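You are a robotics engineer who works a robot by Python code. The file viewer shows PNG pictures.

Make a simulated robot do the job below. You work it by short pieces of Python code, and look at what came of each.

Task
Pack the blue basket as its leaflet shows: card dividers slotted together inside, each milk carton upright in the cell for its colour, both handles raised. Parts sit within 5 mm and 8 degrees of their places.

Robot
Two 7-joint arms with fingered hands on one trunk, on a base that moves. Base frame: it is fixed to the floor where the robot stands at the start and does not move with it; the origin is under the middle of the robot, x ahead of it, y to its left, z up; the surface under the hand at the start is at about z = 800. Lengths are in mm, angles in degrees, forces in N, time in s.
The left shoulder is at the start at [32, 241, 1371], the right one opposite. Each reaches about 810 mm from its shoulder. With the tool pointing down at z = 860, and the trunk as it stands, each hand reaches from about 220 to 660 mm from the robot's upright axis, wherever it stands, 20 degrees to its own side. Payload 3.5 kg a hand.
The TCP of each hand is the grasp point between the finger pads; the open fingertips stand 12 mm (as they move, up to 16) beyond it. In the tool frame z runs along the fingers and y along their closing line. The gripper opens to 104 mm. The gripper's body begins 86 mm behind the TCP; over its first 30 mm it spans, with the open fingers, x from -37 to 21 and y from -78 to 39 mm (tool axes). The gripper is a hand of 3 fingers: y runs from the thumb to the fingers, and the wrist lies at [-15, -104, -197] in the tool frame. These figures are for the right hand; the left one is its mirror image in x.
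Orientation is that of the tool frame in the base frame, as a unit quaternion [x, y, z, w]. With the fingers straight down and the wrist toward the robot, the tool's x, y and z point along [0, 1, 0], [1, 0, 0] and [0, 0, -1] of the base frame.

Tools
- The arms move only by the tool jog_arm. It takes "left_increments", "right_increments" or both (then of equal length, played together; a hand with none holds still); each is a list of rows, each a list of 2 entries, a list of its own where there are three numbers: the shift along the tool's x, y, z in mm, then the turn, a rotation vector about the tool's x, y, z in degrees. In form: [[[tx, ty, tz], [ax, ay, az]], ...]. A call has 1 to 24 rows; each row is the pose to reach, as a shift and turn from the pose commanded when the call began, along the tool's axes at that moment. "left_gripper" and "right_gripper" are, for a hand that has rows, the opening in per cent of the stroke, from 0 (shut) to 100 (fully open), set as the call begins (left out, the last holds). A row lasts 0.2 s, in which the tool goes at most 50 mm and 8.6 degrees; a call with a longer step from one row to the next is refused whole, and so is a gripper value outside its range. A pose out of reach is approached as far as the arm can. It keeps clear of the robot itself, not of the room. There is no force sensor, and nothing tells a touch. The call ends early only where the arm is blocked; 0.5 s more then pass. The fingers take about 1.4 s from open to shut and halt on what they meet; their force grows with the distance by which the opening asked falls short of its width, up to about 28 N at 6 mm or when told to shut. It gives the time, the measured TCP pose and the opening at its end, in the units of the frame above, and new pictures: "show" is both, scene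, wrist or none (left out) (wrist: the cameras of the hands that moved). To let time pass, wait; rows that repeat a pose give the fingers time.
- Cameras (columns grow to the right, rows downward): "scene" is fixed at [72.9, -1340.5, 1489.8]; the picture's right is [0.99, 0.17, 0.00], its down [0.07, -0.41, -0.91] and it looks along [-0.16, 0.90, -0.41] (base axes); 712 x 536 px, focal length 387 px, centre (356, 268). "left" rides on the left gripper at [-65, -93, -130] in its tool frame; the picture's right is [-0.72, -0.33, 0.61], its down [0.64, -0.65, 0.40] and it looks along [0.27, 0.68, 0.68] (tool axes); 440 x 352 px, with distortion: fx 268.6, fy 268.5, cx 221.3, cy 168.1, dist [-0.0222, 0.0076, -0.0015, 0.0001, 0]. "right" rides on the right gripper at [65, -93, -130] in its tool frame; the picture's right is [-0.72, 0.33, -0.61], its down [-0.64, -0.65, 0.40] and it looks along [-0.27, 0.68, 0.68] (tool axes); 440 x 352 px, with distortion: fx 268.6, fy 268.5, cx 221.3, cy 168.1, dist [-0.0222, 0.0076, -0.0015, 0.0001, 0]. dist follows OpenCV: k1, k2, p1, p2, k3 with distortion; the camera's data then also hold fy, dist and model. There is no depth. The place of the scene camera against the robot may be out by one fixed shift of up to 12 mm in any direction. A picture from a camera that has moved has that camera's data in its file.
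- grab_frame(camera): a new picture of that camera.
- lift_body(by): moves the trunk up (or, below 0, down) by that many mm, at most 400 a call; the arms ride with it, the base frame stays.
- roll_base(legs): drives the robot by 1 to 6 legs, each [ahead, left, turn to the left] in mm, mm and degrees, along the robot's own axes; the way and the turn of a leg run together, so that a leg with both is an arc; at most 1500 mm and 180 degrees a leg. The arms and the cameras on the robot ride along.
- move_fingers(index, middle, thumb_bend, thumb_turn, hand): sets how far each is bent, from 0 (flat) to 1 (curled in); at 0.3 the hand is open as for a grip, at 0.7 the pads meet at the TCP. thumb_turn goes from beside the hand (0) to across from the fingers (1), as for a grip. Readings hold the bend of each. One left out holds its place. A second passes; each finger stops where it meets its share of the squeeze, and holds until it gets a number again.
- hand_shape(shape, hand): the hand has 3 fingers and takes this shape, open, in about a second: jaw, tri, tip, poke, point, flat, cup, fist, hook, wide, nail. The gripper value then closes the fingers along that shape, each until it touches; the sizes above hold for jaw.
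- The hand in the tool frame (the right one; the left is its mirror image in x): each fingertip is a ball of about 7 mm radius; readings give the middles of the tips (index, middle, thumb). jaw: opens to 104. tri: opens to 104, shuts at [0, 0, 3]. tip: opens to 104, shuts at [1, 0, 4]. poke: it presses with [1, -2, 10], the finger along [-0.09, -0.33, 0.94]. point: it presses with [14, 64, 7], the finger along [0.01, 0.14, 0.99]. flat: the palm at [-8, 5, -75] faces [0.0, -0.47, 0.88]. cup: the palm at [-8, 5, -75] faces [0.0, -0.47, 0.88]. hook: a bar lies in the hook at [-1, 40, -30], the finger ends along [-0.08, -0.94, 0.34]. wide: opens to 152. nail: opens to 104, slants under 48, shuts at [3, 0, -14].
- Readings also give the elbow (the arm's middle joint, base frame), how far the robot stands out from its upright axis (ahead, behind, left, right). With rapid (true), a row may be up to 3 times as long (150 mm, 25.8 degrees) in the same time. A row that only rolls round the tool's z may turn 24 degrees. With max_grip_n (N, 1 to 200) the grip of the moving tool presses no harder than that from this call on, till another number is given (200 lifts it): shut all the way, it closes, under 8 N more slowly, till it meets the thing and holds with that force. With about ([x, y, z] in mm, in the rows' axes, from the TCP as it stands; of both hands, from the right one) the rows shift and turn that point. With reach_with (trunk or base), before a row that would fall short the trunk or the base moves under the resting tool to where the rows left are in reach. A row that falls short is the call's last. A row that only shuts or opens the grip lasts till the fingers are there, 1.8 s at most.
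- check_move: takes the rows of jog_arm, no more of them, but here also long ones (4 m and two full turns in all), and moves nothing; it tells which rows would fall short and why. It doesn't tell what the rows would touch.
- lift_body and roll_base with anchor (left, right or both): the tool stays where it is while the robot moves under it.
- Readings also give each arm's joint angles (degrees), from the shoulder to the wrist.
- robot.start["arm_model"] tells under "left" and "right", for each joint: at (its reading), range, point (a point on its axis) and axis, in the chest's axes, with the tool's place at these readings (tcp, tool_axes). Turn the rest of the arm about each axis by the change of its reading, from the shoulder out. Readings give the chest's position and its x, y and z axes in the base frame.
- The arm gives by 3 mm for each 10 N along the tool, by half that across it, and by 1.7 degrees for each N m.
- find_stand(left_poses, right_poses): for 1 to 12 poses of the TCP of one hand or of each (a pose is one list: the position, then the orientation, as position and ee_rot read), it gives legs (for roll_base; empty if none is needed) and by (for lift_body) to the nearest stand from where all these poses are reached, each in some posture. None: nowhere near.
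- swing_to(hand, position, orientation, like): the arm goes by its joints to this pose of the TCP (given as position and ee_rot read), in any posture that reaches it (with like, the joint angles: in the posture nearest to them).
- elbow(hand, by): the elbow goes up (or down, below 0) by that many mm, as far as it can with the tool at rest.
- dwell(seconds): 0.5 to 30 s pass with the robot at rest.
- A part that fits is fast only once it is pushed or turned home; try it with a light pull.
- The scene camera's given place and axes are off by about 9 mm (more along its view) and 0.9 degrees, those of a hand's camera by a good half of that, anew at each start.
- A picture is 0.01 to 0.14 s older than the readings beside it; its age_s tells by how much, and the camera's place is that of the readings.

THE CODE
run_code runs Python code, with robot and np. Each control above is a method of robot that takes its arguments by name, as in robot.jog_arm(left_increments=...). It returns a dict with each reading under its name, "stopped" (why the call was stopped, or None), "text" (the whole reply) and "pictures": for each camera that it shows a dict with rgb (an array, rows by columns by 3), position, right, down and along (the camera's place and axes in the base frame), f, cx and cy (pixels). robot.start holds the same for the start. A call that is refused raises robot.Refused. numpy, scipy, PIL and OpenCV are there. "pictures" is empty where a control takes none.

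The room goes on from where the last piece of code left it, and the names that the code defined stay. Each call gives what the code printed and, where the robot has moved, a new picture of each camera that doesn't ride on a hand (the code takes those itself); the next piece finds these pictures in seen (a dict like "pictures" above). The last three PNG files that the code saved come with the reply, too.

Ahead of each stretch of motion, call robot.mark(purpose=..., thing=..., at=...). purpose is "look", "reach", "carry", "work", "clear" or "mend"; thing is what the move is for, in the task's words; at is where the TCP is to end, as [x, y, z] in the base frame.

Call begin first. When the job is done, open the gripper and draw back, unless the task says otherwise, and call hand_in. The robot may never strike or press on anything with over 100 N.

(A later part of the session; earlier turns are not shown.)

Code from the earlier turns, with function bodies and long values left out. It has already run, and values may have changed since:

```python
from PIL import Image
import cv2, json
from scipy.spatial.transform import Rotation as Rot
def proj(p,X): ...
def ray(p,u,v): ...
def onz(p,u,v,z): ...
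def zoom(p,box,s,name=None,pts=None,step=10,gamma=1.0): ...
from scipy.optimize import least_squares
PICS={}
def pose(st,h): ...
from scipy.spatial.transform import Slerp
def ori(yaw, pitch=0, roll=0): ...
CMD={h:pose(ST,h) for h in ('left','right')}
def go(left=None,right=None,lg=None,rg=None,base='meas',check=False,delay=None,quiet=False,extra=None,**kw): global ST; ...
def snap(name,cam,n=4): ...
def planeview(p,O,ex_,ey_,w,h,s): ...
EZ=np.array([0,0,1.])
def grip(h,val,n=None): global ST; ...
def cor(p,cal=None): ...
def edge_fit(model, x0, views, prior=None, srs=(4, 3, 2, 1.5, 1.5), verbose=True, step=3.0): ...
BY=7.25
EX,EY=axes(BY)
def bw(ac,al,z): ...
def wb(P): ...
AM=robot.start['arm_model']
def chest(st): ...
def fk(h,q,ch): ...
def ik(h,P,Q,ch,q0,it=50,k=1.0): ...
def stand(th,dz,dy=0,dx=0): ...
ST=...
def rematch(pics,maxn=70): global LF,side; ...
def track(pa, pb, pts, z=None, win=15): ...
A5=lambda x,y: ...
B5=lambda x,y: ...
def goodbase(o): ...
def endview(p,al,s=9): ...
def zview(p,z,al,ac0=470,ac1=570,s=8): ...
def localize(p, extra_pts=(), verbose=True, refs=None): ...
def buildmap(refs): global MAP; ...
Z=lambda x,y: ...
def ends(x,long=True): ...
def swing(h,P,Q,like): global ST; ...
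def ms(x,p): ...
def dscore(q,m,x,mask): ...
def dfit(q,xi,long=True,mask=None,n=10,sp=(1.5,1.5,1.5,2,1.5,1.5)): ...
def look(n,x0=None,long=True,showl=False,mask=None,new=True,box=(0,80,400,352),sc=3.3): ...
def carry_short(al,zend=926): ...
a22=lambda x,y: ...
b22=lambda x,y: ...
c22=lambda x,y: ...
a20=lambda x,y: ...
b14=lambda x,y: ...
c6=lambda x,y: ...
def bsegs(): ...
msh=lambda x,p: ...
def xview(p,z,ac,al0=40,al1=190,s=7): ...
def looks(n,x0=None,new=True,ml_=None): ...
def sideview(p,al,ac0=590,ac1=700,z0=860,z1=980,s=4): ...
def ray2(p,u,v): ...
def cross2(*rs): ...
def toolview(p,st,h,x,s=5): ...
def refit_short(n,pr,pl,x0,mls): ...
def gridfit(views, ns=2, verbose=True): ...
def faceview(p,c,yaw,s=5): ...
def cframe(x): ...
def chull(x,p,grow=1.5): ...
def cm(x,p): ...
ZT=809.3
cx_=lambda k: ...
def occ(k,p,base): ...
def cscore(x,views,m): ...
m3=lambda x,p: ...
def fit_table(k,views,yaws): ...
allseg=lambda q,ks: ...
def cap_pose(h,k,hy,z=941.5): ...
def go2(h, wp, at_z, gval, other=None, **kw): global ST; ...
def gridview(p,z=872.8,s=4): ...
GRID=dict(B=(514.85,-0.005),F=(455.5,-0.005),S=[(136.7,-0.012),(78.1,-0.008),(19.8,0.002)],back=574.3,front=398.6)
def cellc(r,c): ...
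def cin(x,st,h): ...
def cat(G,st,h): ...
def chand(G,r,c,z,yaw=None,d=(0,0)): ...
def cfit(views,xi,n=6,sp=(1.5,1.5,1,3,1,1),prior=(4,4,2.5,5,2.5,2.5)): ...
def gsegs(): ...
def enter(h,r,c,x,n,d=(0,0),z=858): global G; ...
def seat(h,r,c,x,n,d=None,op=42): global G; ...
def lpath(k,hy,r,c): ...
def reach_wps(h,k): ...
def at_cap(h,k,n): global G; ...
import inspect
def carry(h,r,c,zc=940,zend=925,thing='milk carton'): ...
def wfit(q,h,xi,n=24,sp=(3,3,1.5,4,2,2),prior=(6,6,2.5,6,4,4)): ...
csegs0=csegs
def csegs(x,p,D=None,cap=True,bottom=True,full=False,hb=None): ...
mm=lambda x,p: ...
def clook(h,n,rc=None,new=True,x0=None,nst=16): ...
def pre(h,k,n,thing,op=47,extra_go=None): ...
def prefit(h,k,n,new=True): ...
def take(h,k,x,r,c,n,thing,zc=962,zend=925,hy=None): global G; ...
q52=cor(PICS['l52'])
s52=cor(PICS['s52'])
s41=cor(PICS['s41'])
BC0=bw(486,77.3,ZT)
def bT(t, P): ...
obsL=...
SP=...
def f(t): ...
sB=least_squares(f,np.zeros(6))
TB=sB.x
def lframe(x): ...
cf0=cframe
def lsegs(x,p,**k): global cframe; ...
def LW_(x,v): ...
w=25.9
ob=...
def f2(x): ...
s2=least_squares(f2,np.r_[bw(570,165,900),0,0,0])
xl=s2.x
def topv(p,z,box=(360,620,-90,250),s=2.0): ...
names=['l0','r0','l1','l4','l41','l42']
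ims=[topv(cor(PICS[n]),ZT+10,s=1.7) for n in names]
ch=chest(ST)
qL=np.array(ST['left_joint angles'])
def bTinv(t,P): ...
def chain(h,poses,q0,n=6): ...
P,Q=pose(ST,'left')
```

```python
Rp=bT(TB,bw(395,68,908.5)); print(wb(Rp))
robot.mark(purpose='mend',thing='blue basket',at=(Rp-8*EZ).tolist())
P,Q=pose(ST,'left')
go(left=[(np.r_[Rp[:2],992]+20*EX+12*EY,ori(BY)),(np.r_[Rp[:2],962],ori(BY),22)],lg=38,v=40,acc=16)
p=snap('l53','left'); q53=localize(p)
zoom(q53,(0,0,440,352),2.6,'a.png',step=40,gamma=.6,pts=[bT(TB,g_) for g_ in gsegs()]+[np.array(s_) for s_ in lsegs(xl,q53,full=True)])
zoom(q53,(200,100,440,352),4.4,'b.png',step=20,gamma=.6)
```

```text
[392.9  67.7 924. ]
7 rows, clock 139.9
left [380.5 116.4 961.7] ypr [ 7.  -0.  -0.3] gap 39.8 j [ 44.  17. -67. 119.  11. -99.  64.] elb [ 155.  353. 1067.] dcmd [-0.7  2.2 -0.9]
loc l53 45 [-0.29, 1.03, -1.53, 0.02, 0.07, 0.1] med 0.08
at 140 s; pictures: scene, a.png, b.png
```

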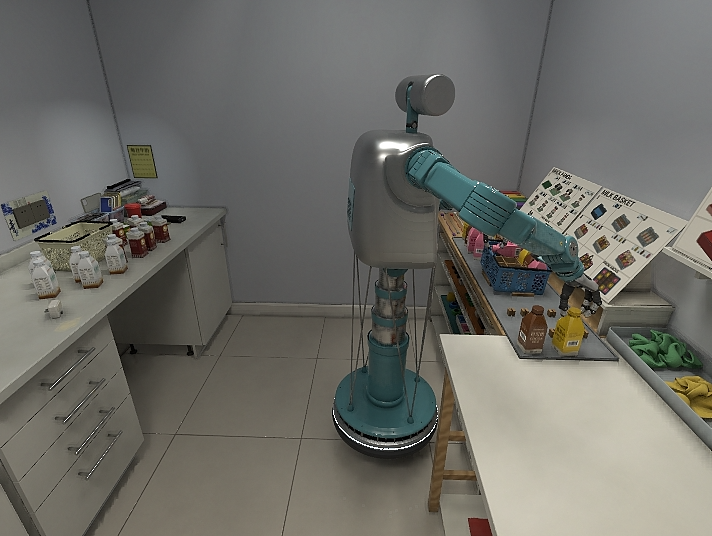

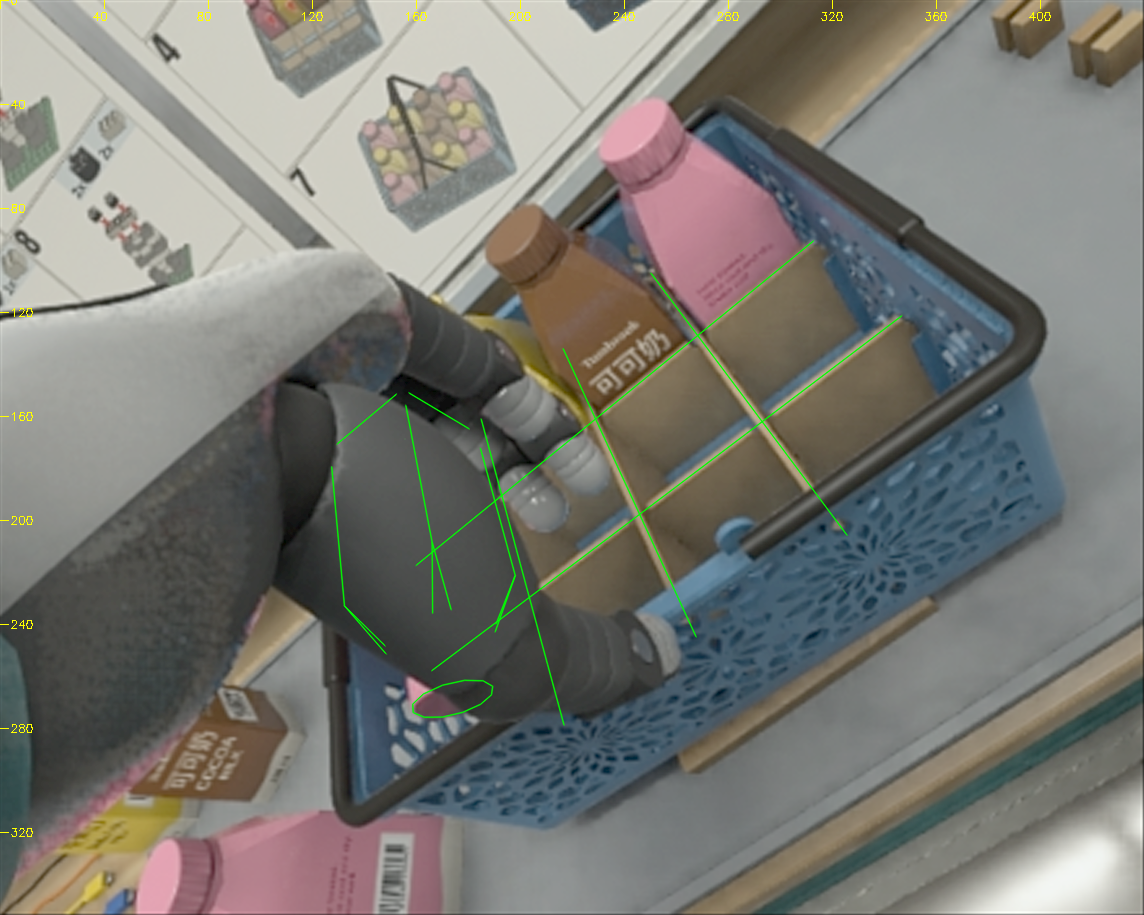

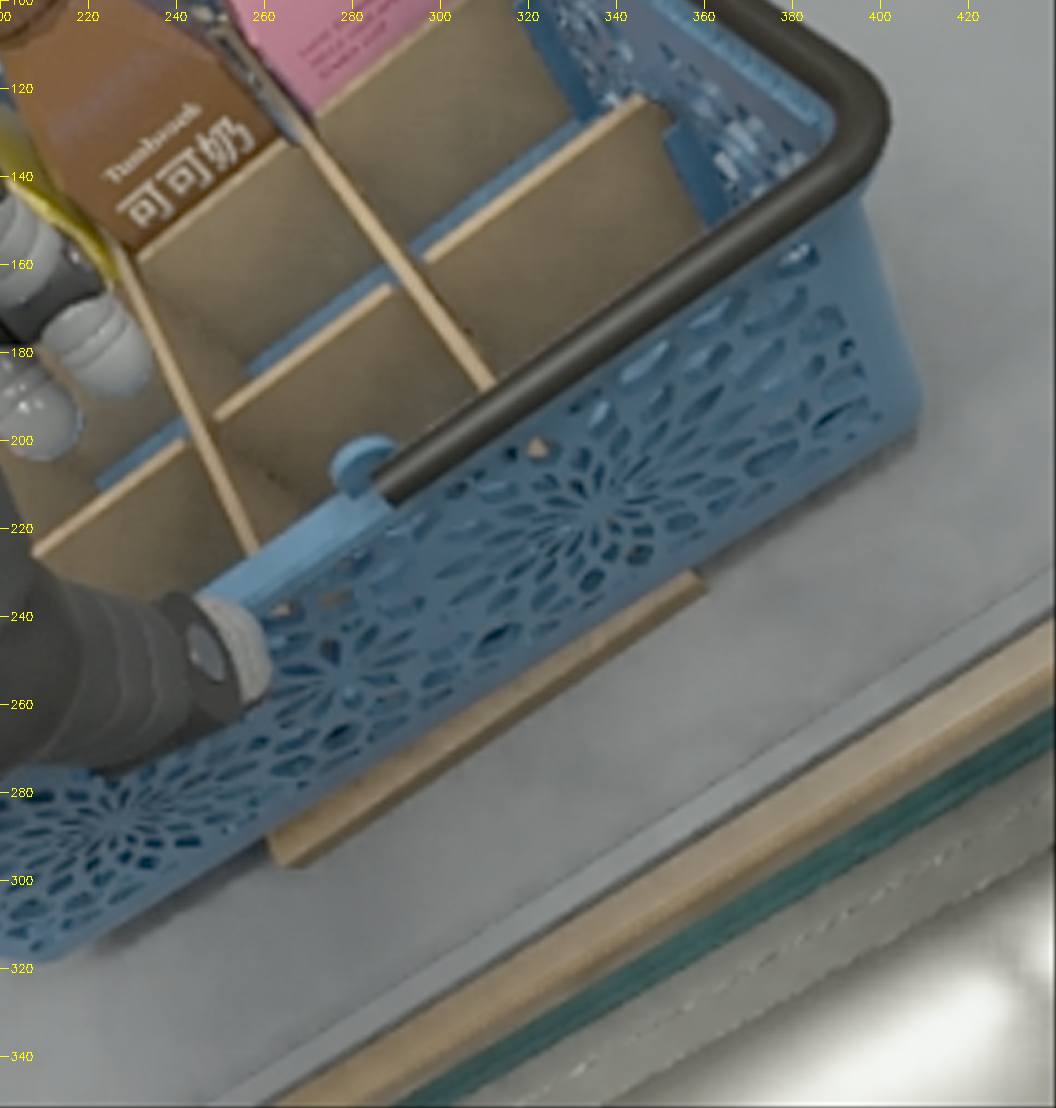

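```python
def bmodel(t,p):
    o=[]
    for k in 'BF':
        a,b=GRID[k]
        for e in (-1.5,1.5):
            for l0_,l1_ in ((-38,16),(24,74),(82,133),(140,190)): o.append((bw(a+e+b*(l0_-77),l0_,872.8),bw(a+e+b*(l1_-77),l1_,872.8)))
    for a,b in GRID['S']:
        for e in (-1.5,1.5):
            for a0_,a1_ in ((405,452),(459,511)): o.append((bw(a0_,a+e+b*(a0_-485),872.8),bw(a1_,a+e+b*(a1_-485),872.8)))
    o=bT(t,np.array(o).reshape(-1,3)).reshape(-1,2,3); return [tuple(s_) for s_ in o]
m52=np.zeros((352,440),np.uint8); cv2.fillPoly(m52,[np.array([(338,250),(402,203),(439,170),(439,351),(400,351)])],1)
m53=np.zeros((352,440),np.uint8); cv2.fillPoly(m53,[np.array([(236,150),(315,85),(355,122),(308,185),(258,220),(212,230),(212,210),(238,190)])],1)
TB2=edge_fit(bmodel,TB,[(q52,m52),(q53,m53)],prior=[5,5,5,2,2,2],srs=(3,2,1.5,1))
for ac in (396,576):
  for al in (-45,199): print(ac,al,wb(bT(TB2,bw(ac,al,ZT))),wb(bT(TB2,bw(ac,al,908.5))))
# rim top edges and bottom edge in l53, on planes
def onplane(q,u,v,P0,n):
    o=q['position']; d=onz(q,(u,v),800.)-o if False else None
    return None
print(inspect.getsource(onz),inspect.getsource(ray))
rim=lambda ac,z:bT(TB2,np.array([bw(ac,al,z) for al in np.linspace(-45,199,12)]))
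stop=[np.array([bw(384,17,819.3),bw(384,137,819.3),bw(394,137,819.3),bw(394,17,819.3),bw(384,17,819.3)])]
zoom(q53,(220,150,420,320),5.8,'a.png',step=20,gamma=.6,pts=[rim(390,908.5),rim(398.6,908.5),rim(396,ZT)]+stop+[np.array(s_) for s_ in bmodel(TB2,q53)])
```

```text
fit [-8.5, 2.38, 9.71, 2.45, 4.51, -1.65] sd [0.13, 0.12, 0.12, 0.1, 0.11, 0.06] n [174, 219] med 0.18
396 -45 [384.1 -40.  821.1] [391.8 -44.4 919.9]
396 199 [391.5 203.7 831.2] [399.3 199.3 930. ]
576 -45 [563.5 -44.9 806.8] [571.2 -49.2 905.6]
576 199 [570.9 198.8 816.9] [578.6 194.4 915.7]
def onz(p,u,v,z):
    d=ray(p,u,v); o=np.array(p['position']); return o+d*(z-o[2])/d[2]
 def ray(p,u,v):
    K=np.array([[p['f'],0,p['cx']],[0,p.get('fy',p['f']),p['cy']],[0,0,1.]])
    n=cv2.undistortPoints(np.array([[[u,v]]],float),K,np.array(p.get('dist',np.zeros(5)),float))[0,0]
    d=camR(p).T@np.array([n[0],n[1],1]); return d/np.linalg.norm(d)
at 140 s; pictures: a.png
```

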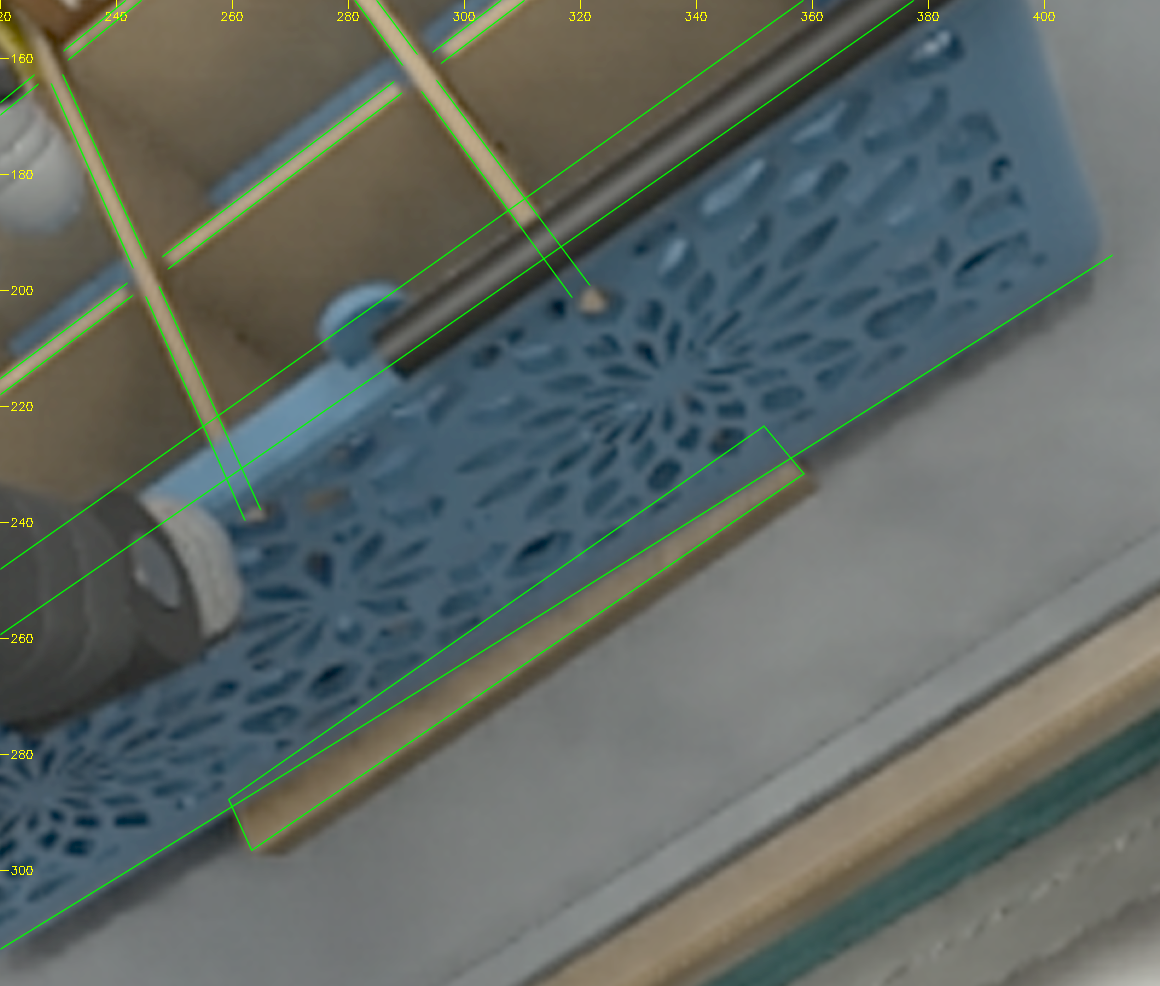

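```python
Xp=bw(394,68,900); P1=bT(TB2,Xp); print(wb(P1))
robot.mark(purpose='mend',thing='blue basket',at=Xp.tolist())
go(left=[(P1+22*EZ,ori(BY-1.6),20),(P1,ori(BY-1.6),14)],v=20,acc=12)
grip('left',0,20)
P,Q=pose(ST,'left'); d0=P-P1
go(left=[(P1+9.5*EX-4.5*EY,ori(BY+0.3),4),(Xp+5*EX-2.5*EY+8*EZ,ori(BY),5),(Xp+0.5*EX,ori(BY),5)],v=5,acc=5,w=2,blend=2)
p=snap('l54','left'); q54=localize(p)
TB3=edge_fit(bmodel,np.zeros(6),[(q54,None)],prior=[5,5,5,2,2,2],srs=(4,3,2,1.5,1))
zoom(q54,(0,0,440,352),2.6,'a.png',step=40,gamma=.6,pts=gsegs()+stop)
zoom(cor(snap('s54','scene')),(455,215,575,305),9,'b.png',step=20,gamma=.7)
```

```text
[392.6  68.9 916.3]
4 rows, clock 141.2
left [381.3 118.8 916.9] ypr [ 5.8  0.2 -0. ] gap 39.8 j [ 40.  18. -70. 114.   8. -91.  64.] elb [ 138.  358. 1056.] dcmd [-0.2  3.2 -0.2]
grip left gap 4.0 [[-7.5, 4.6, 4.3], [10.2, 5.7, 3.6], [-1.7, -10.2, 2.0]] [382.9, 119.5, 915.4] 143.5 None
7 rows, clock 145.3
left [382.8 114.8 907.2] ypr [ 7.  -0.7 -0. ] gap 3.8 j [ 40.  18. -71. 112.   6. -90.  66.] elb [ 135.  356. 1056.] dcmd [1.5 1.5 5.5]
loc l54 29 [-0.96, 0.59, -0.42, 0.02, 0.09, 0.02] med 0.08
fit [-3.33, -1.74, 4.16, 0.23, 0.47, 0.11] sd [0.34, 0.17, 0.23, 0.1, 0.1, 0.09] n [221] med 0.16
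at 145 s; pictures: scene, a.png, b.png
```

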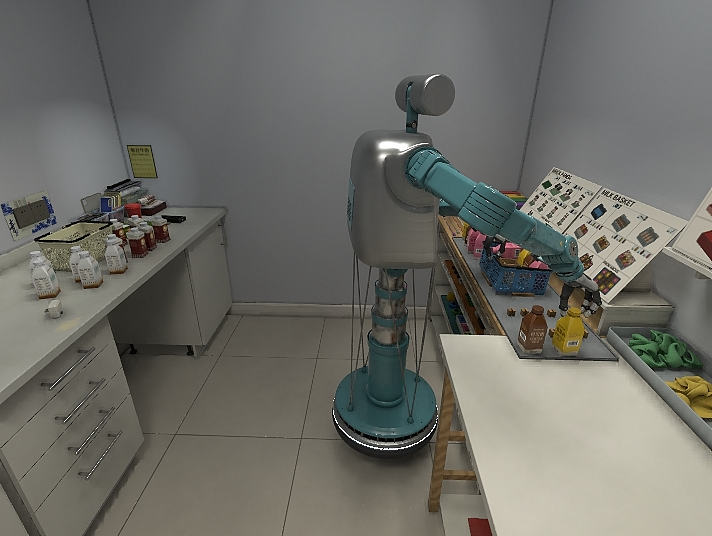

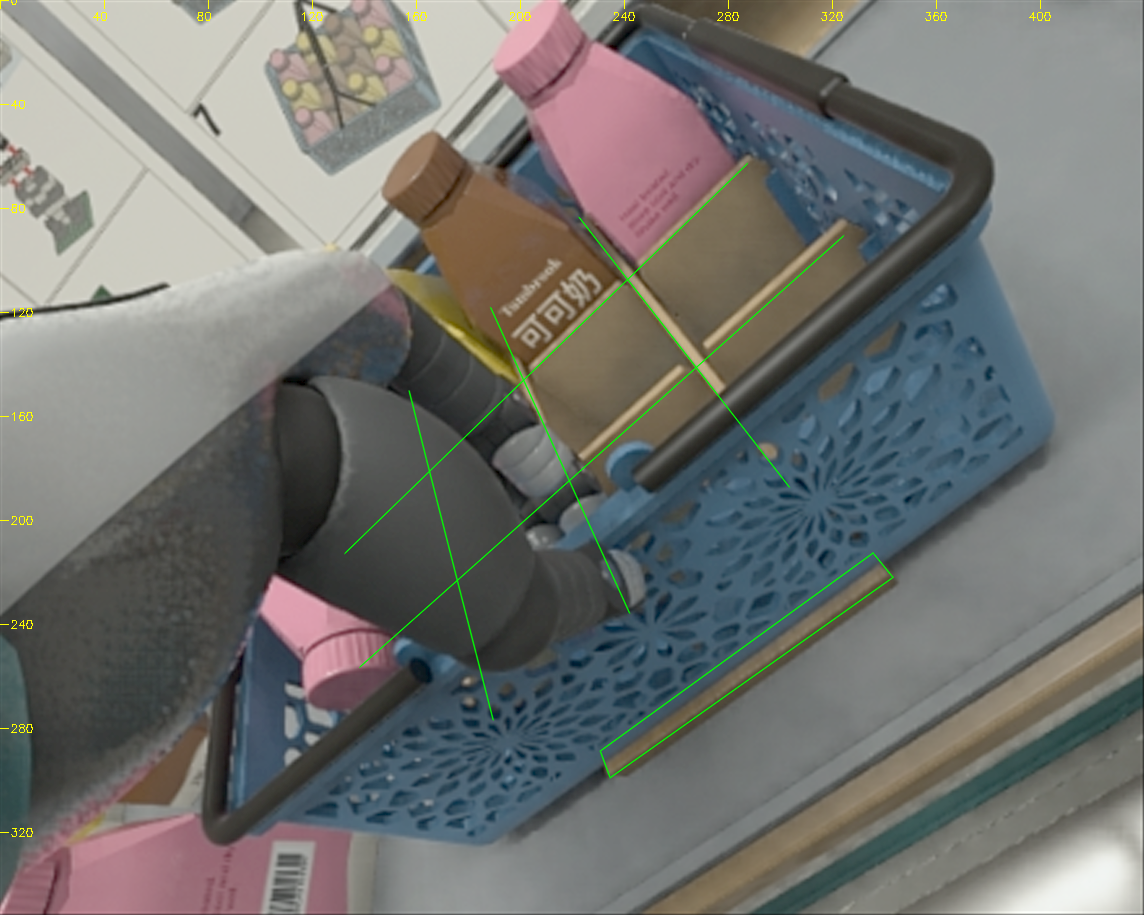

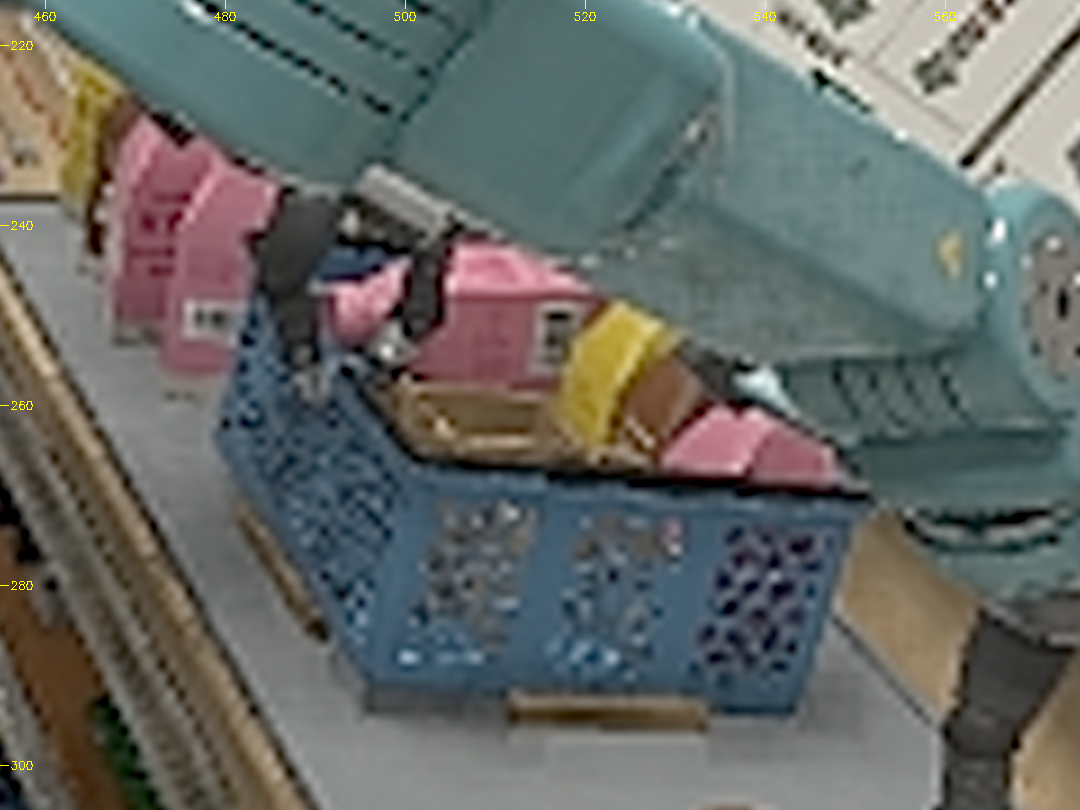

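```python
m54=np.zeros((352,440),np.uint8); cv2.fillPoly(m54,[np.array([(203,135),(288,52),(330,85),(278,150),(226,178)])],1)
best=[]
for t0 in ([-5,0,6,0,3.5,0],[-7,0,7,0,4.5,0],[-3,0,5,0,2.5,0],[-8,0,5,0,3.5,0]):
    t=edge_fit(bmodel,np.array(t0,float),[(q54,m54)],prior=[3,3,3,1,1,1],srs=(3,2,1.5,1)); best.append((cscore(t,[(q54,m54)],bmodel),t))
print([b_[0] for b_ in best]); TB3=max(best,key=lambda a:a[0])[1]
for ac in (396,576):
  for al in (-45,199): print(ac,al,wb(bT(TB3,bw(ac,al,ZT))),wb(bT(TB3,bw(ac,al,908.5))))
rim=lambda ac,z,t:bT(t,np.array([bw(ac,al,z) for al in np.linspace(-45,199,12)]))
zoom(q54,(200,120,420,320),5.2,'a.png',step=20,gamma=.6,pts=[rim(396,ZT,TB3)]+stop+[np.array(s_) for s_ in bmodel(TB3,q54)])
zoom(q54,(200,120,420,320),5.2,'b.png',step=20,gamma=.6)
print(CMD['left'][0],pose(ST,'left')[0])
```

```text
fit [-3.55, 1.2, 6.04, 0.39, 3.35, 0.23] sd [2.51, 0.33, 1.78, 0.19, 0.47, 0.19] n [112] med 0.07
fit [-4.74, 1.57, 4.16, 0.53, 5.22, 0.42] sd [4.24, 0.39, 3.1, 0.19, 0.75, 0.19] n [131] med 0.21
fit [-2.46, 1.0, 5.95, 0.22, 0.84, 0.04] sd [2.59, 0.34, 1.79, 0.21, 0.53, 0.21] n [151] med 0.12
fit [-7.83, 1.15, 4.25, 0.2, 3.26, 0.15] sd [2.26, 0.33, 1.65, 0.21, 0.44, 0.21] n [100] med 0.06
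[np.int64(134), np.int64(161), np.int64(192), np.int64(128)]
396 -45 [393.6 -44.1 816.1] [395.1 -44.4 915.3]
396 199 [393.5 199.9 817. ] [394.9 199.6 916.2]
576 -45 [573.6 -43.9 813.5] [575.1 -44.3 912.7]
576 199 [573.4 200.1 814.4] [574.9 199.7 913.6]
[381.3 113.3 901.7] [382.8 114.8 907.2]
at 145 s; pictures: a.png, b.png
```

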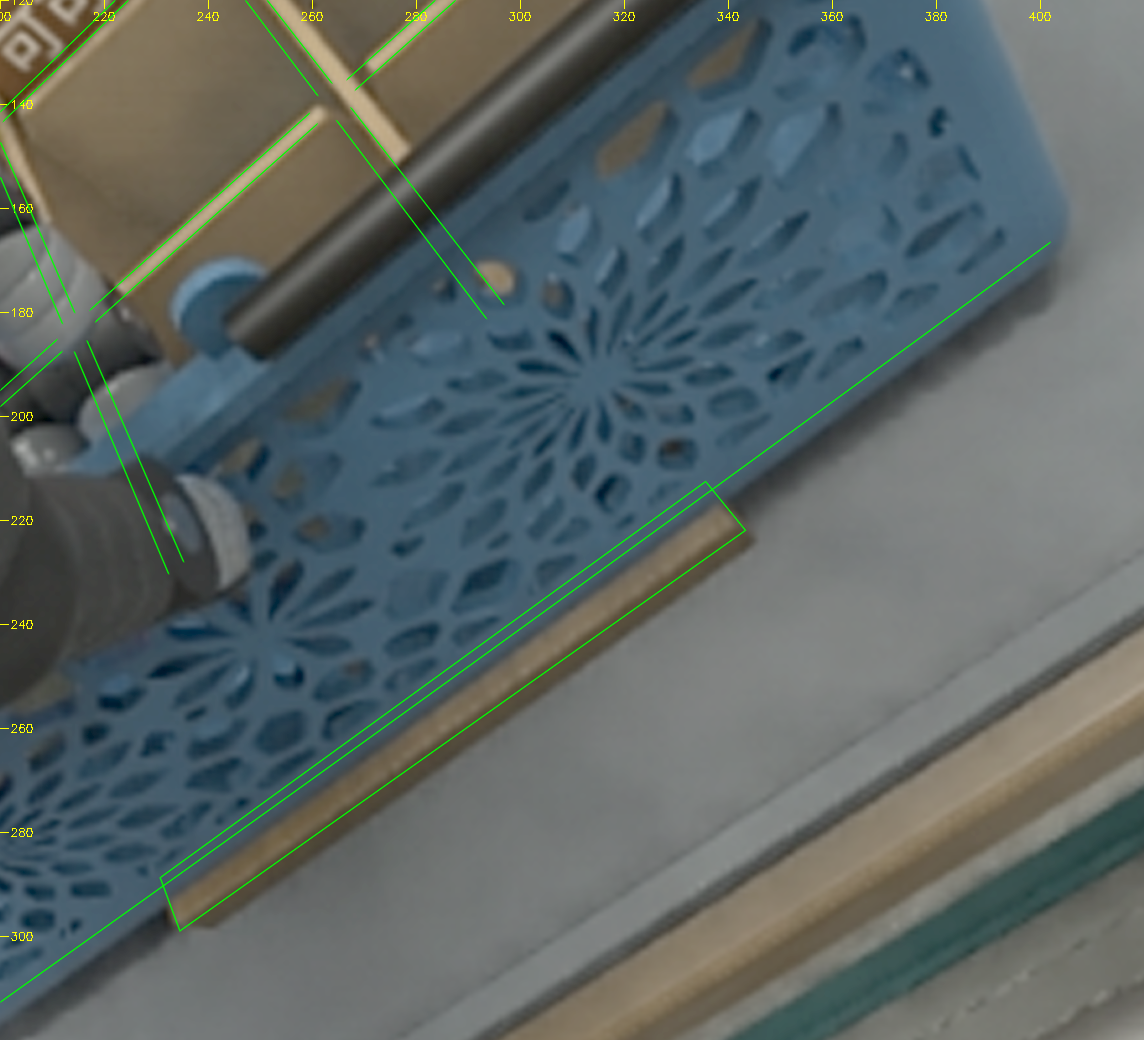

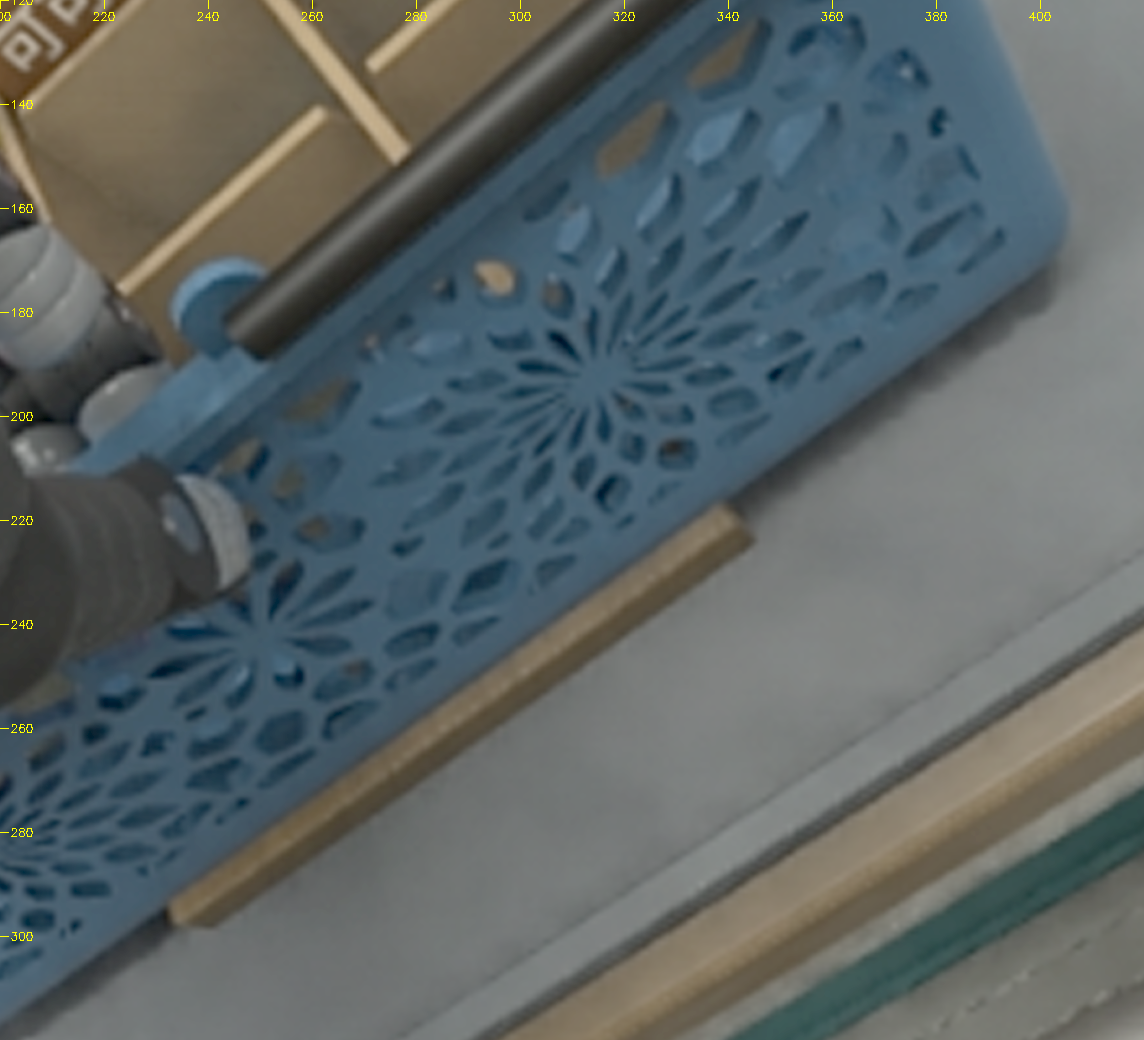

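```python
Pc,Qc=CMD['left']
go(left=[(Pc+5*EZ+3*EX,None,4),(Pc+5.5*EZ+13*EX,None,4)],base='cmd',v=4,acc=4,w=2,blend=2)
p=snap('l55','left'); q55=localize(p)
zoom(q55,(200,120,420,320),5.2,'a.png',step=20,gamma=.6,pts=stop)
zoom(cor(snap('s55','scene')),(455,215,575,305),9,'b.png',step=20,gamma=.7)
print(wb(pose(ST,'left')[0]),wb(CMD['left'][0]),ST['left_fingertips'])
```

```text
5 rows, clock 146.5
left [389.6 115.5 908.5] ypr [ 6.9 -0.2 -0.2] gap 3.9 j [ 40.  17. -70. 110.   7. -89.  65.] elb [ 139.  352. 1055.] dcmd [-4.6  0.5  1.3]
loc l55 29 [-0.93, 0.3, -0.53, 0.01, 0.1, 0.01] med 0.07
[401.1  65.4 908.5] [405.6  64.3 907.2] [[-3.4, 3.8, 0.2], [11.2, 2.7, 2.5], [0.1, -9.6, 2.1]]
at 147 s; pictures: scene, a.png, b.png
```

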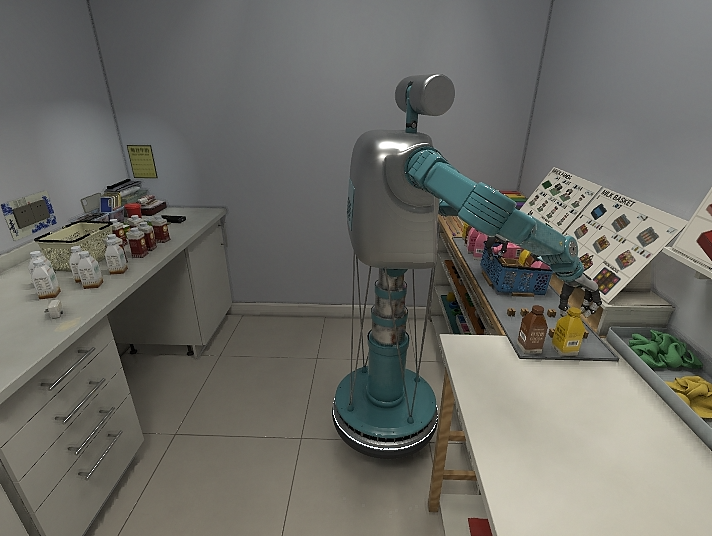

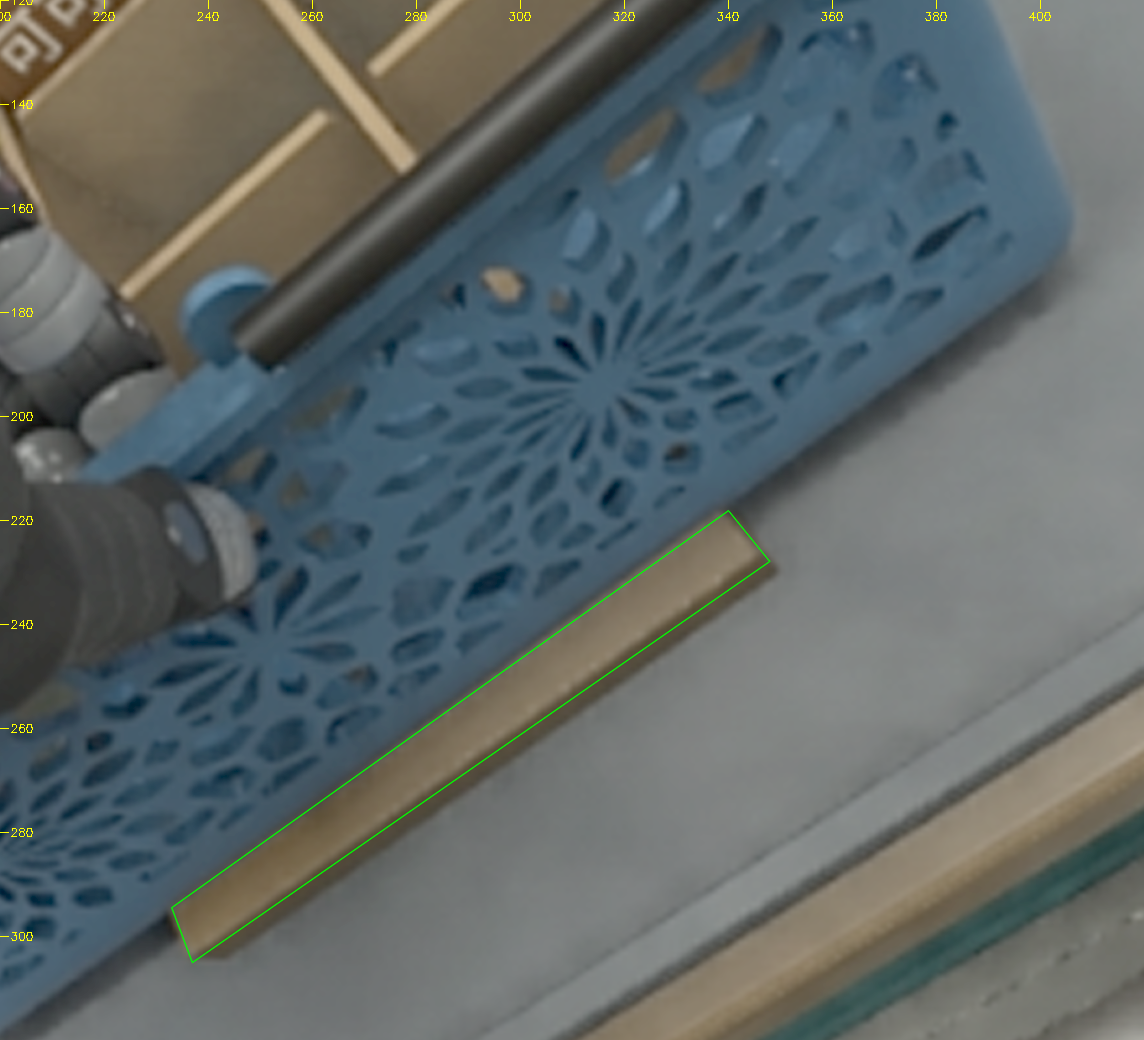

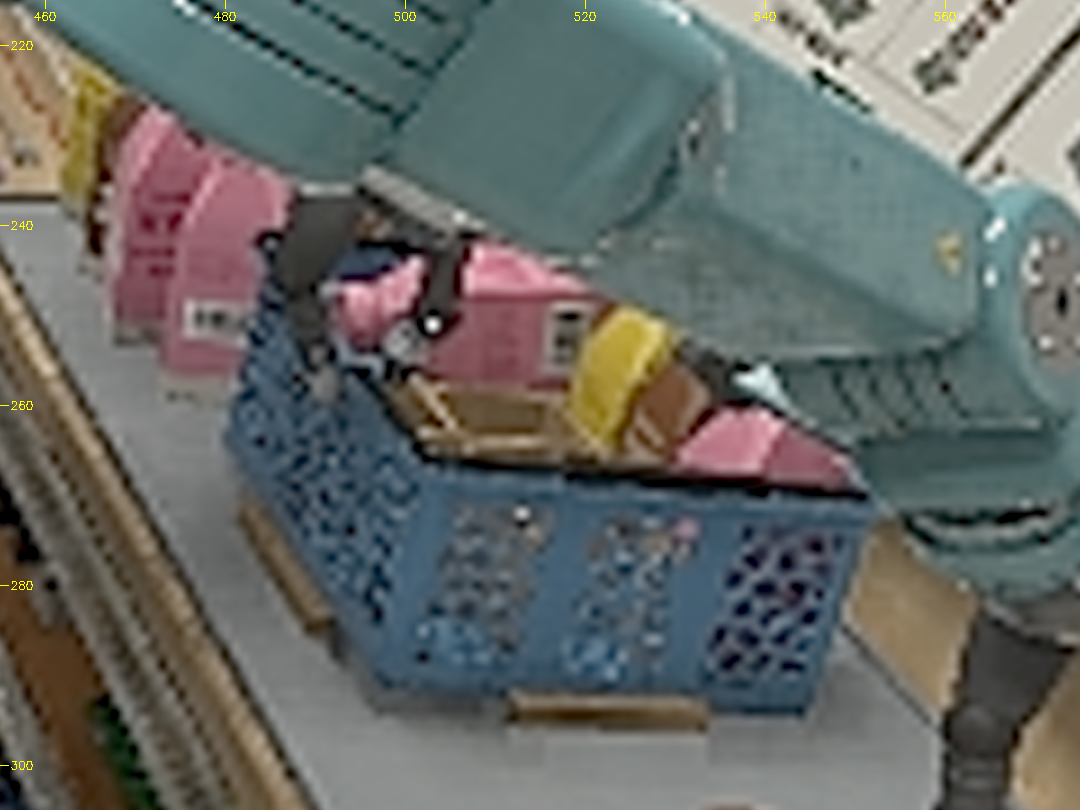

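```python
Pc,Qc=CMD['left']
go(left=[(Pc-4*EZ-0.5*EX,None,4),(Pc-10*EZ-8.5*EX+0.5*EY,None,4)],base='cmd',v=4,acc=4,w=2,blend=2)
p=snap('l56','left'); q56=localize(p)
TB4=edge_fit(bmodel,np.zeros(6),[(q56,m54)],prior=[2,2,1,.5,.5,1],srs=(3,2,1.5,1))
zoom(q56,(0,0,440,352),2.6,'a.png',step=40,gamma=.6,pts=gsegs()+stop)
zoom(cor(snap('s56','scene')),(455,215,575,305),9,'b.png',step=20,gamma=.7)
print(wb(pose(ST,'left')[0]),wb(CMD['left'][0]),ST['left_fingertips'])
```

```text
4 rows, clock 147.6
left [388.5 114.3 905.4] ypr [ 7.1 -0.9 -0.2] gap 2.2 j [ 39.  18. -70. 111.   5. -89.  66.] elb [ 135.  350. 1057.] dcmd [ 2.8 -0.1  8.2]
loc l56 28 [-1.92, 1.29, -0.29, 0.03, 0.08, 0.03] med 0.1
fit [-0.37, 0.25, 8.08, 1.83, -3.99, -0.05] sd [2.02, 0.32, 1.34, 0.24, 0.53, 0.2] n [100] med 0.2
[399.8  64.4 905.4] [397.1  64.8 897.2] [[-5.7, 3.4, 3.6], [10.8, 4.3, 3.2], [-0.5, -7.5, 1.2]]
at 148 s; pictures: scene, a.png, b.png
```

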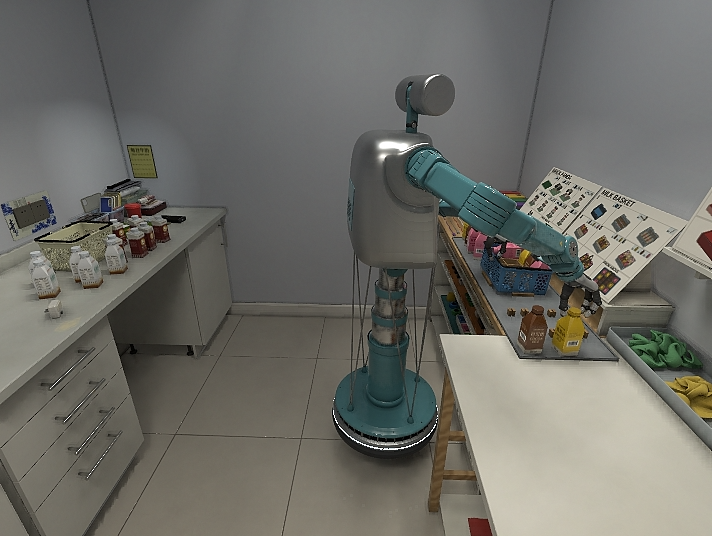

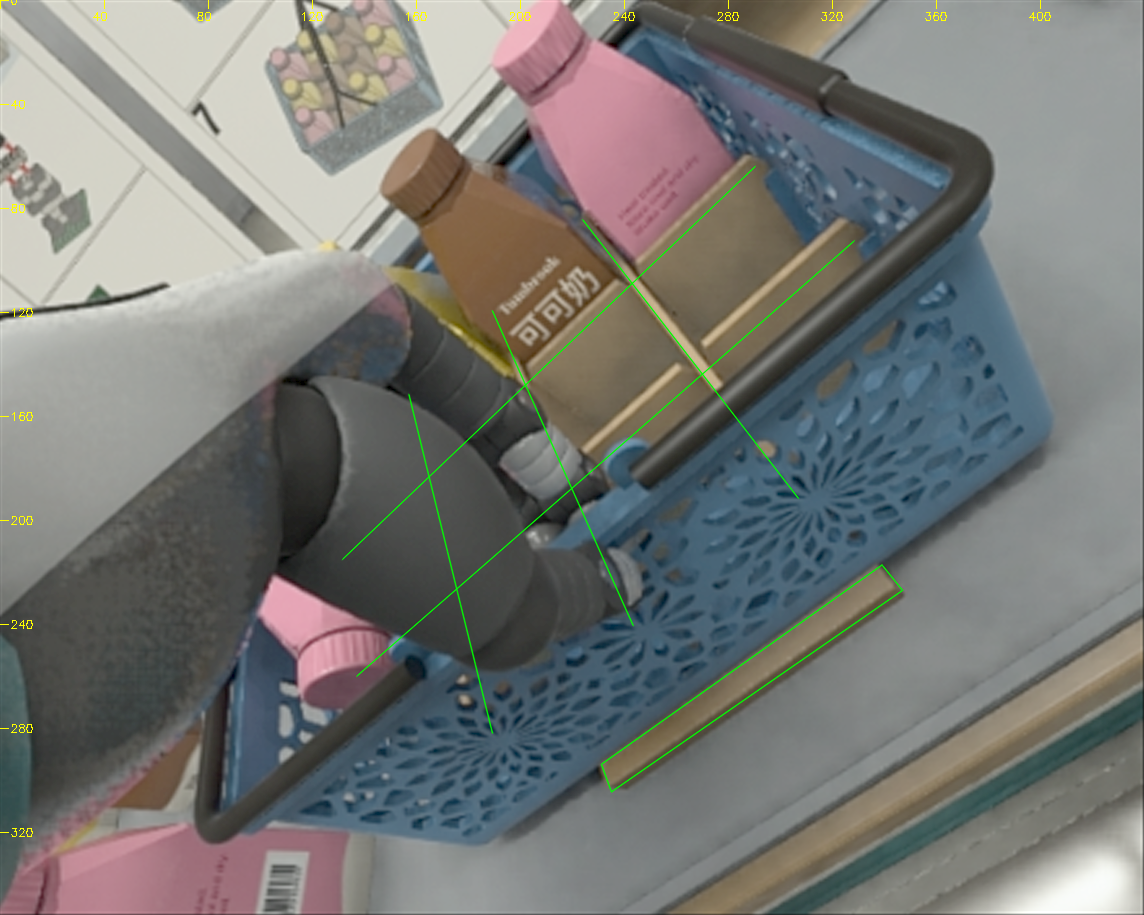

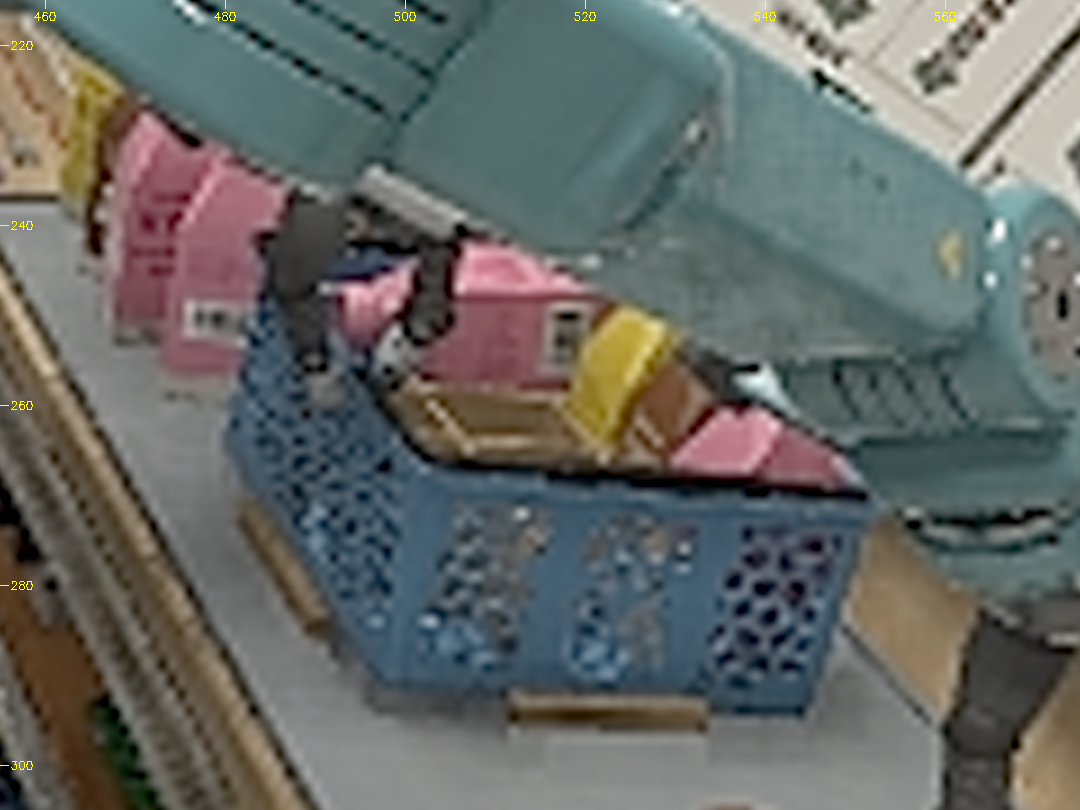

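```python
Pc,Qc=CMD['left']; w0=wb(Pc)
go(left=[(bw(401,w0[1],906.5),None,5),(bw(409,w0[1],906.5),None,4)],base='cmd',v=5,acc=4,w=2,blend=2)
p=snap('l57','left'); q57=localize(p)
zoom(q57,(200,120,420,320),5.2,'a.png',step=20,gamma=.6,pts=stop)
zoom(cor(snap('s57','scene')),(455,215,575,305),9,'b.png',step=20,gamma=.7)
print(wb(pose(ST,'left')[0]),wb(CMD['left'][0]),ST['left_fingertips'])
```

```text
5 rows, clock 149.0
left [393.6 116.1 908.3] ypr [ 7.  -0.1 -0.1] gap 2.2 j [ 40.  17. -70. 110.   7. -89.  64.] elb [ 140.  350. 1057.] dcmd [-4.   0.2  1.8]
loc l57 29 [-1.06, 1.12, -0.42, 0.03, 0.09, 0.02] med 0.09
[405.1  65.5 908.3] [409.   64.8 906.5] [[-6.5, 2.5, 3.0], [10.8, 4.3, 3.2], [-0.3, -9.2, 1.8]]
at 149 s; pictures: scene, a.png, b.png
```

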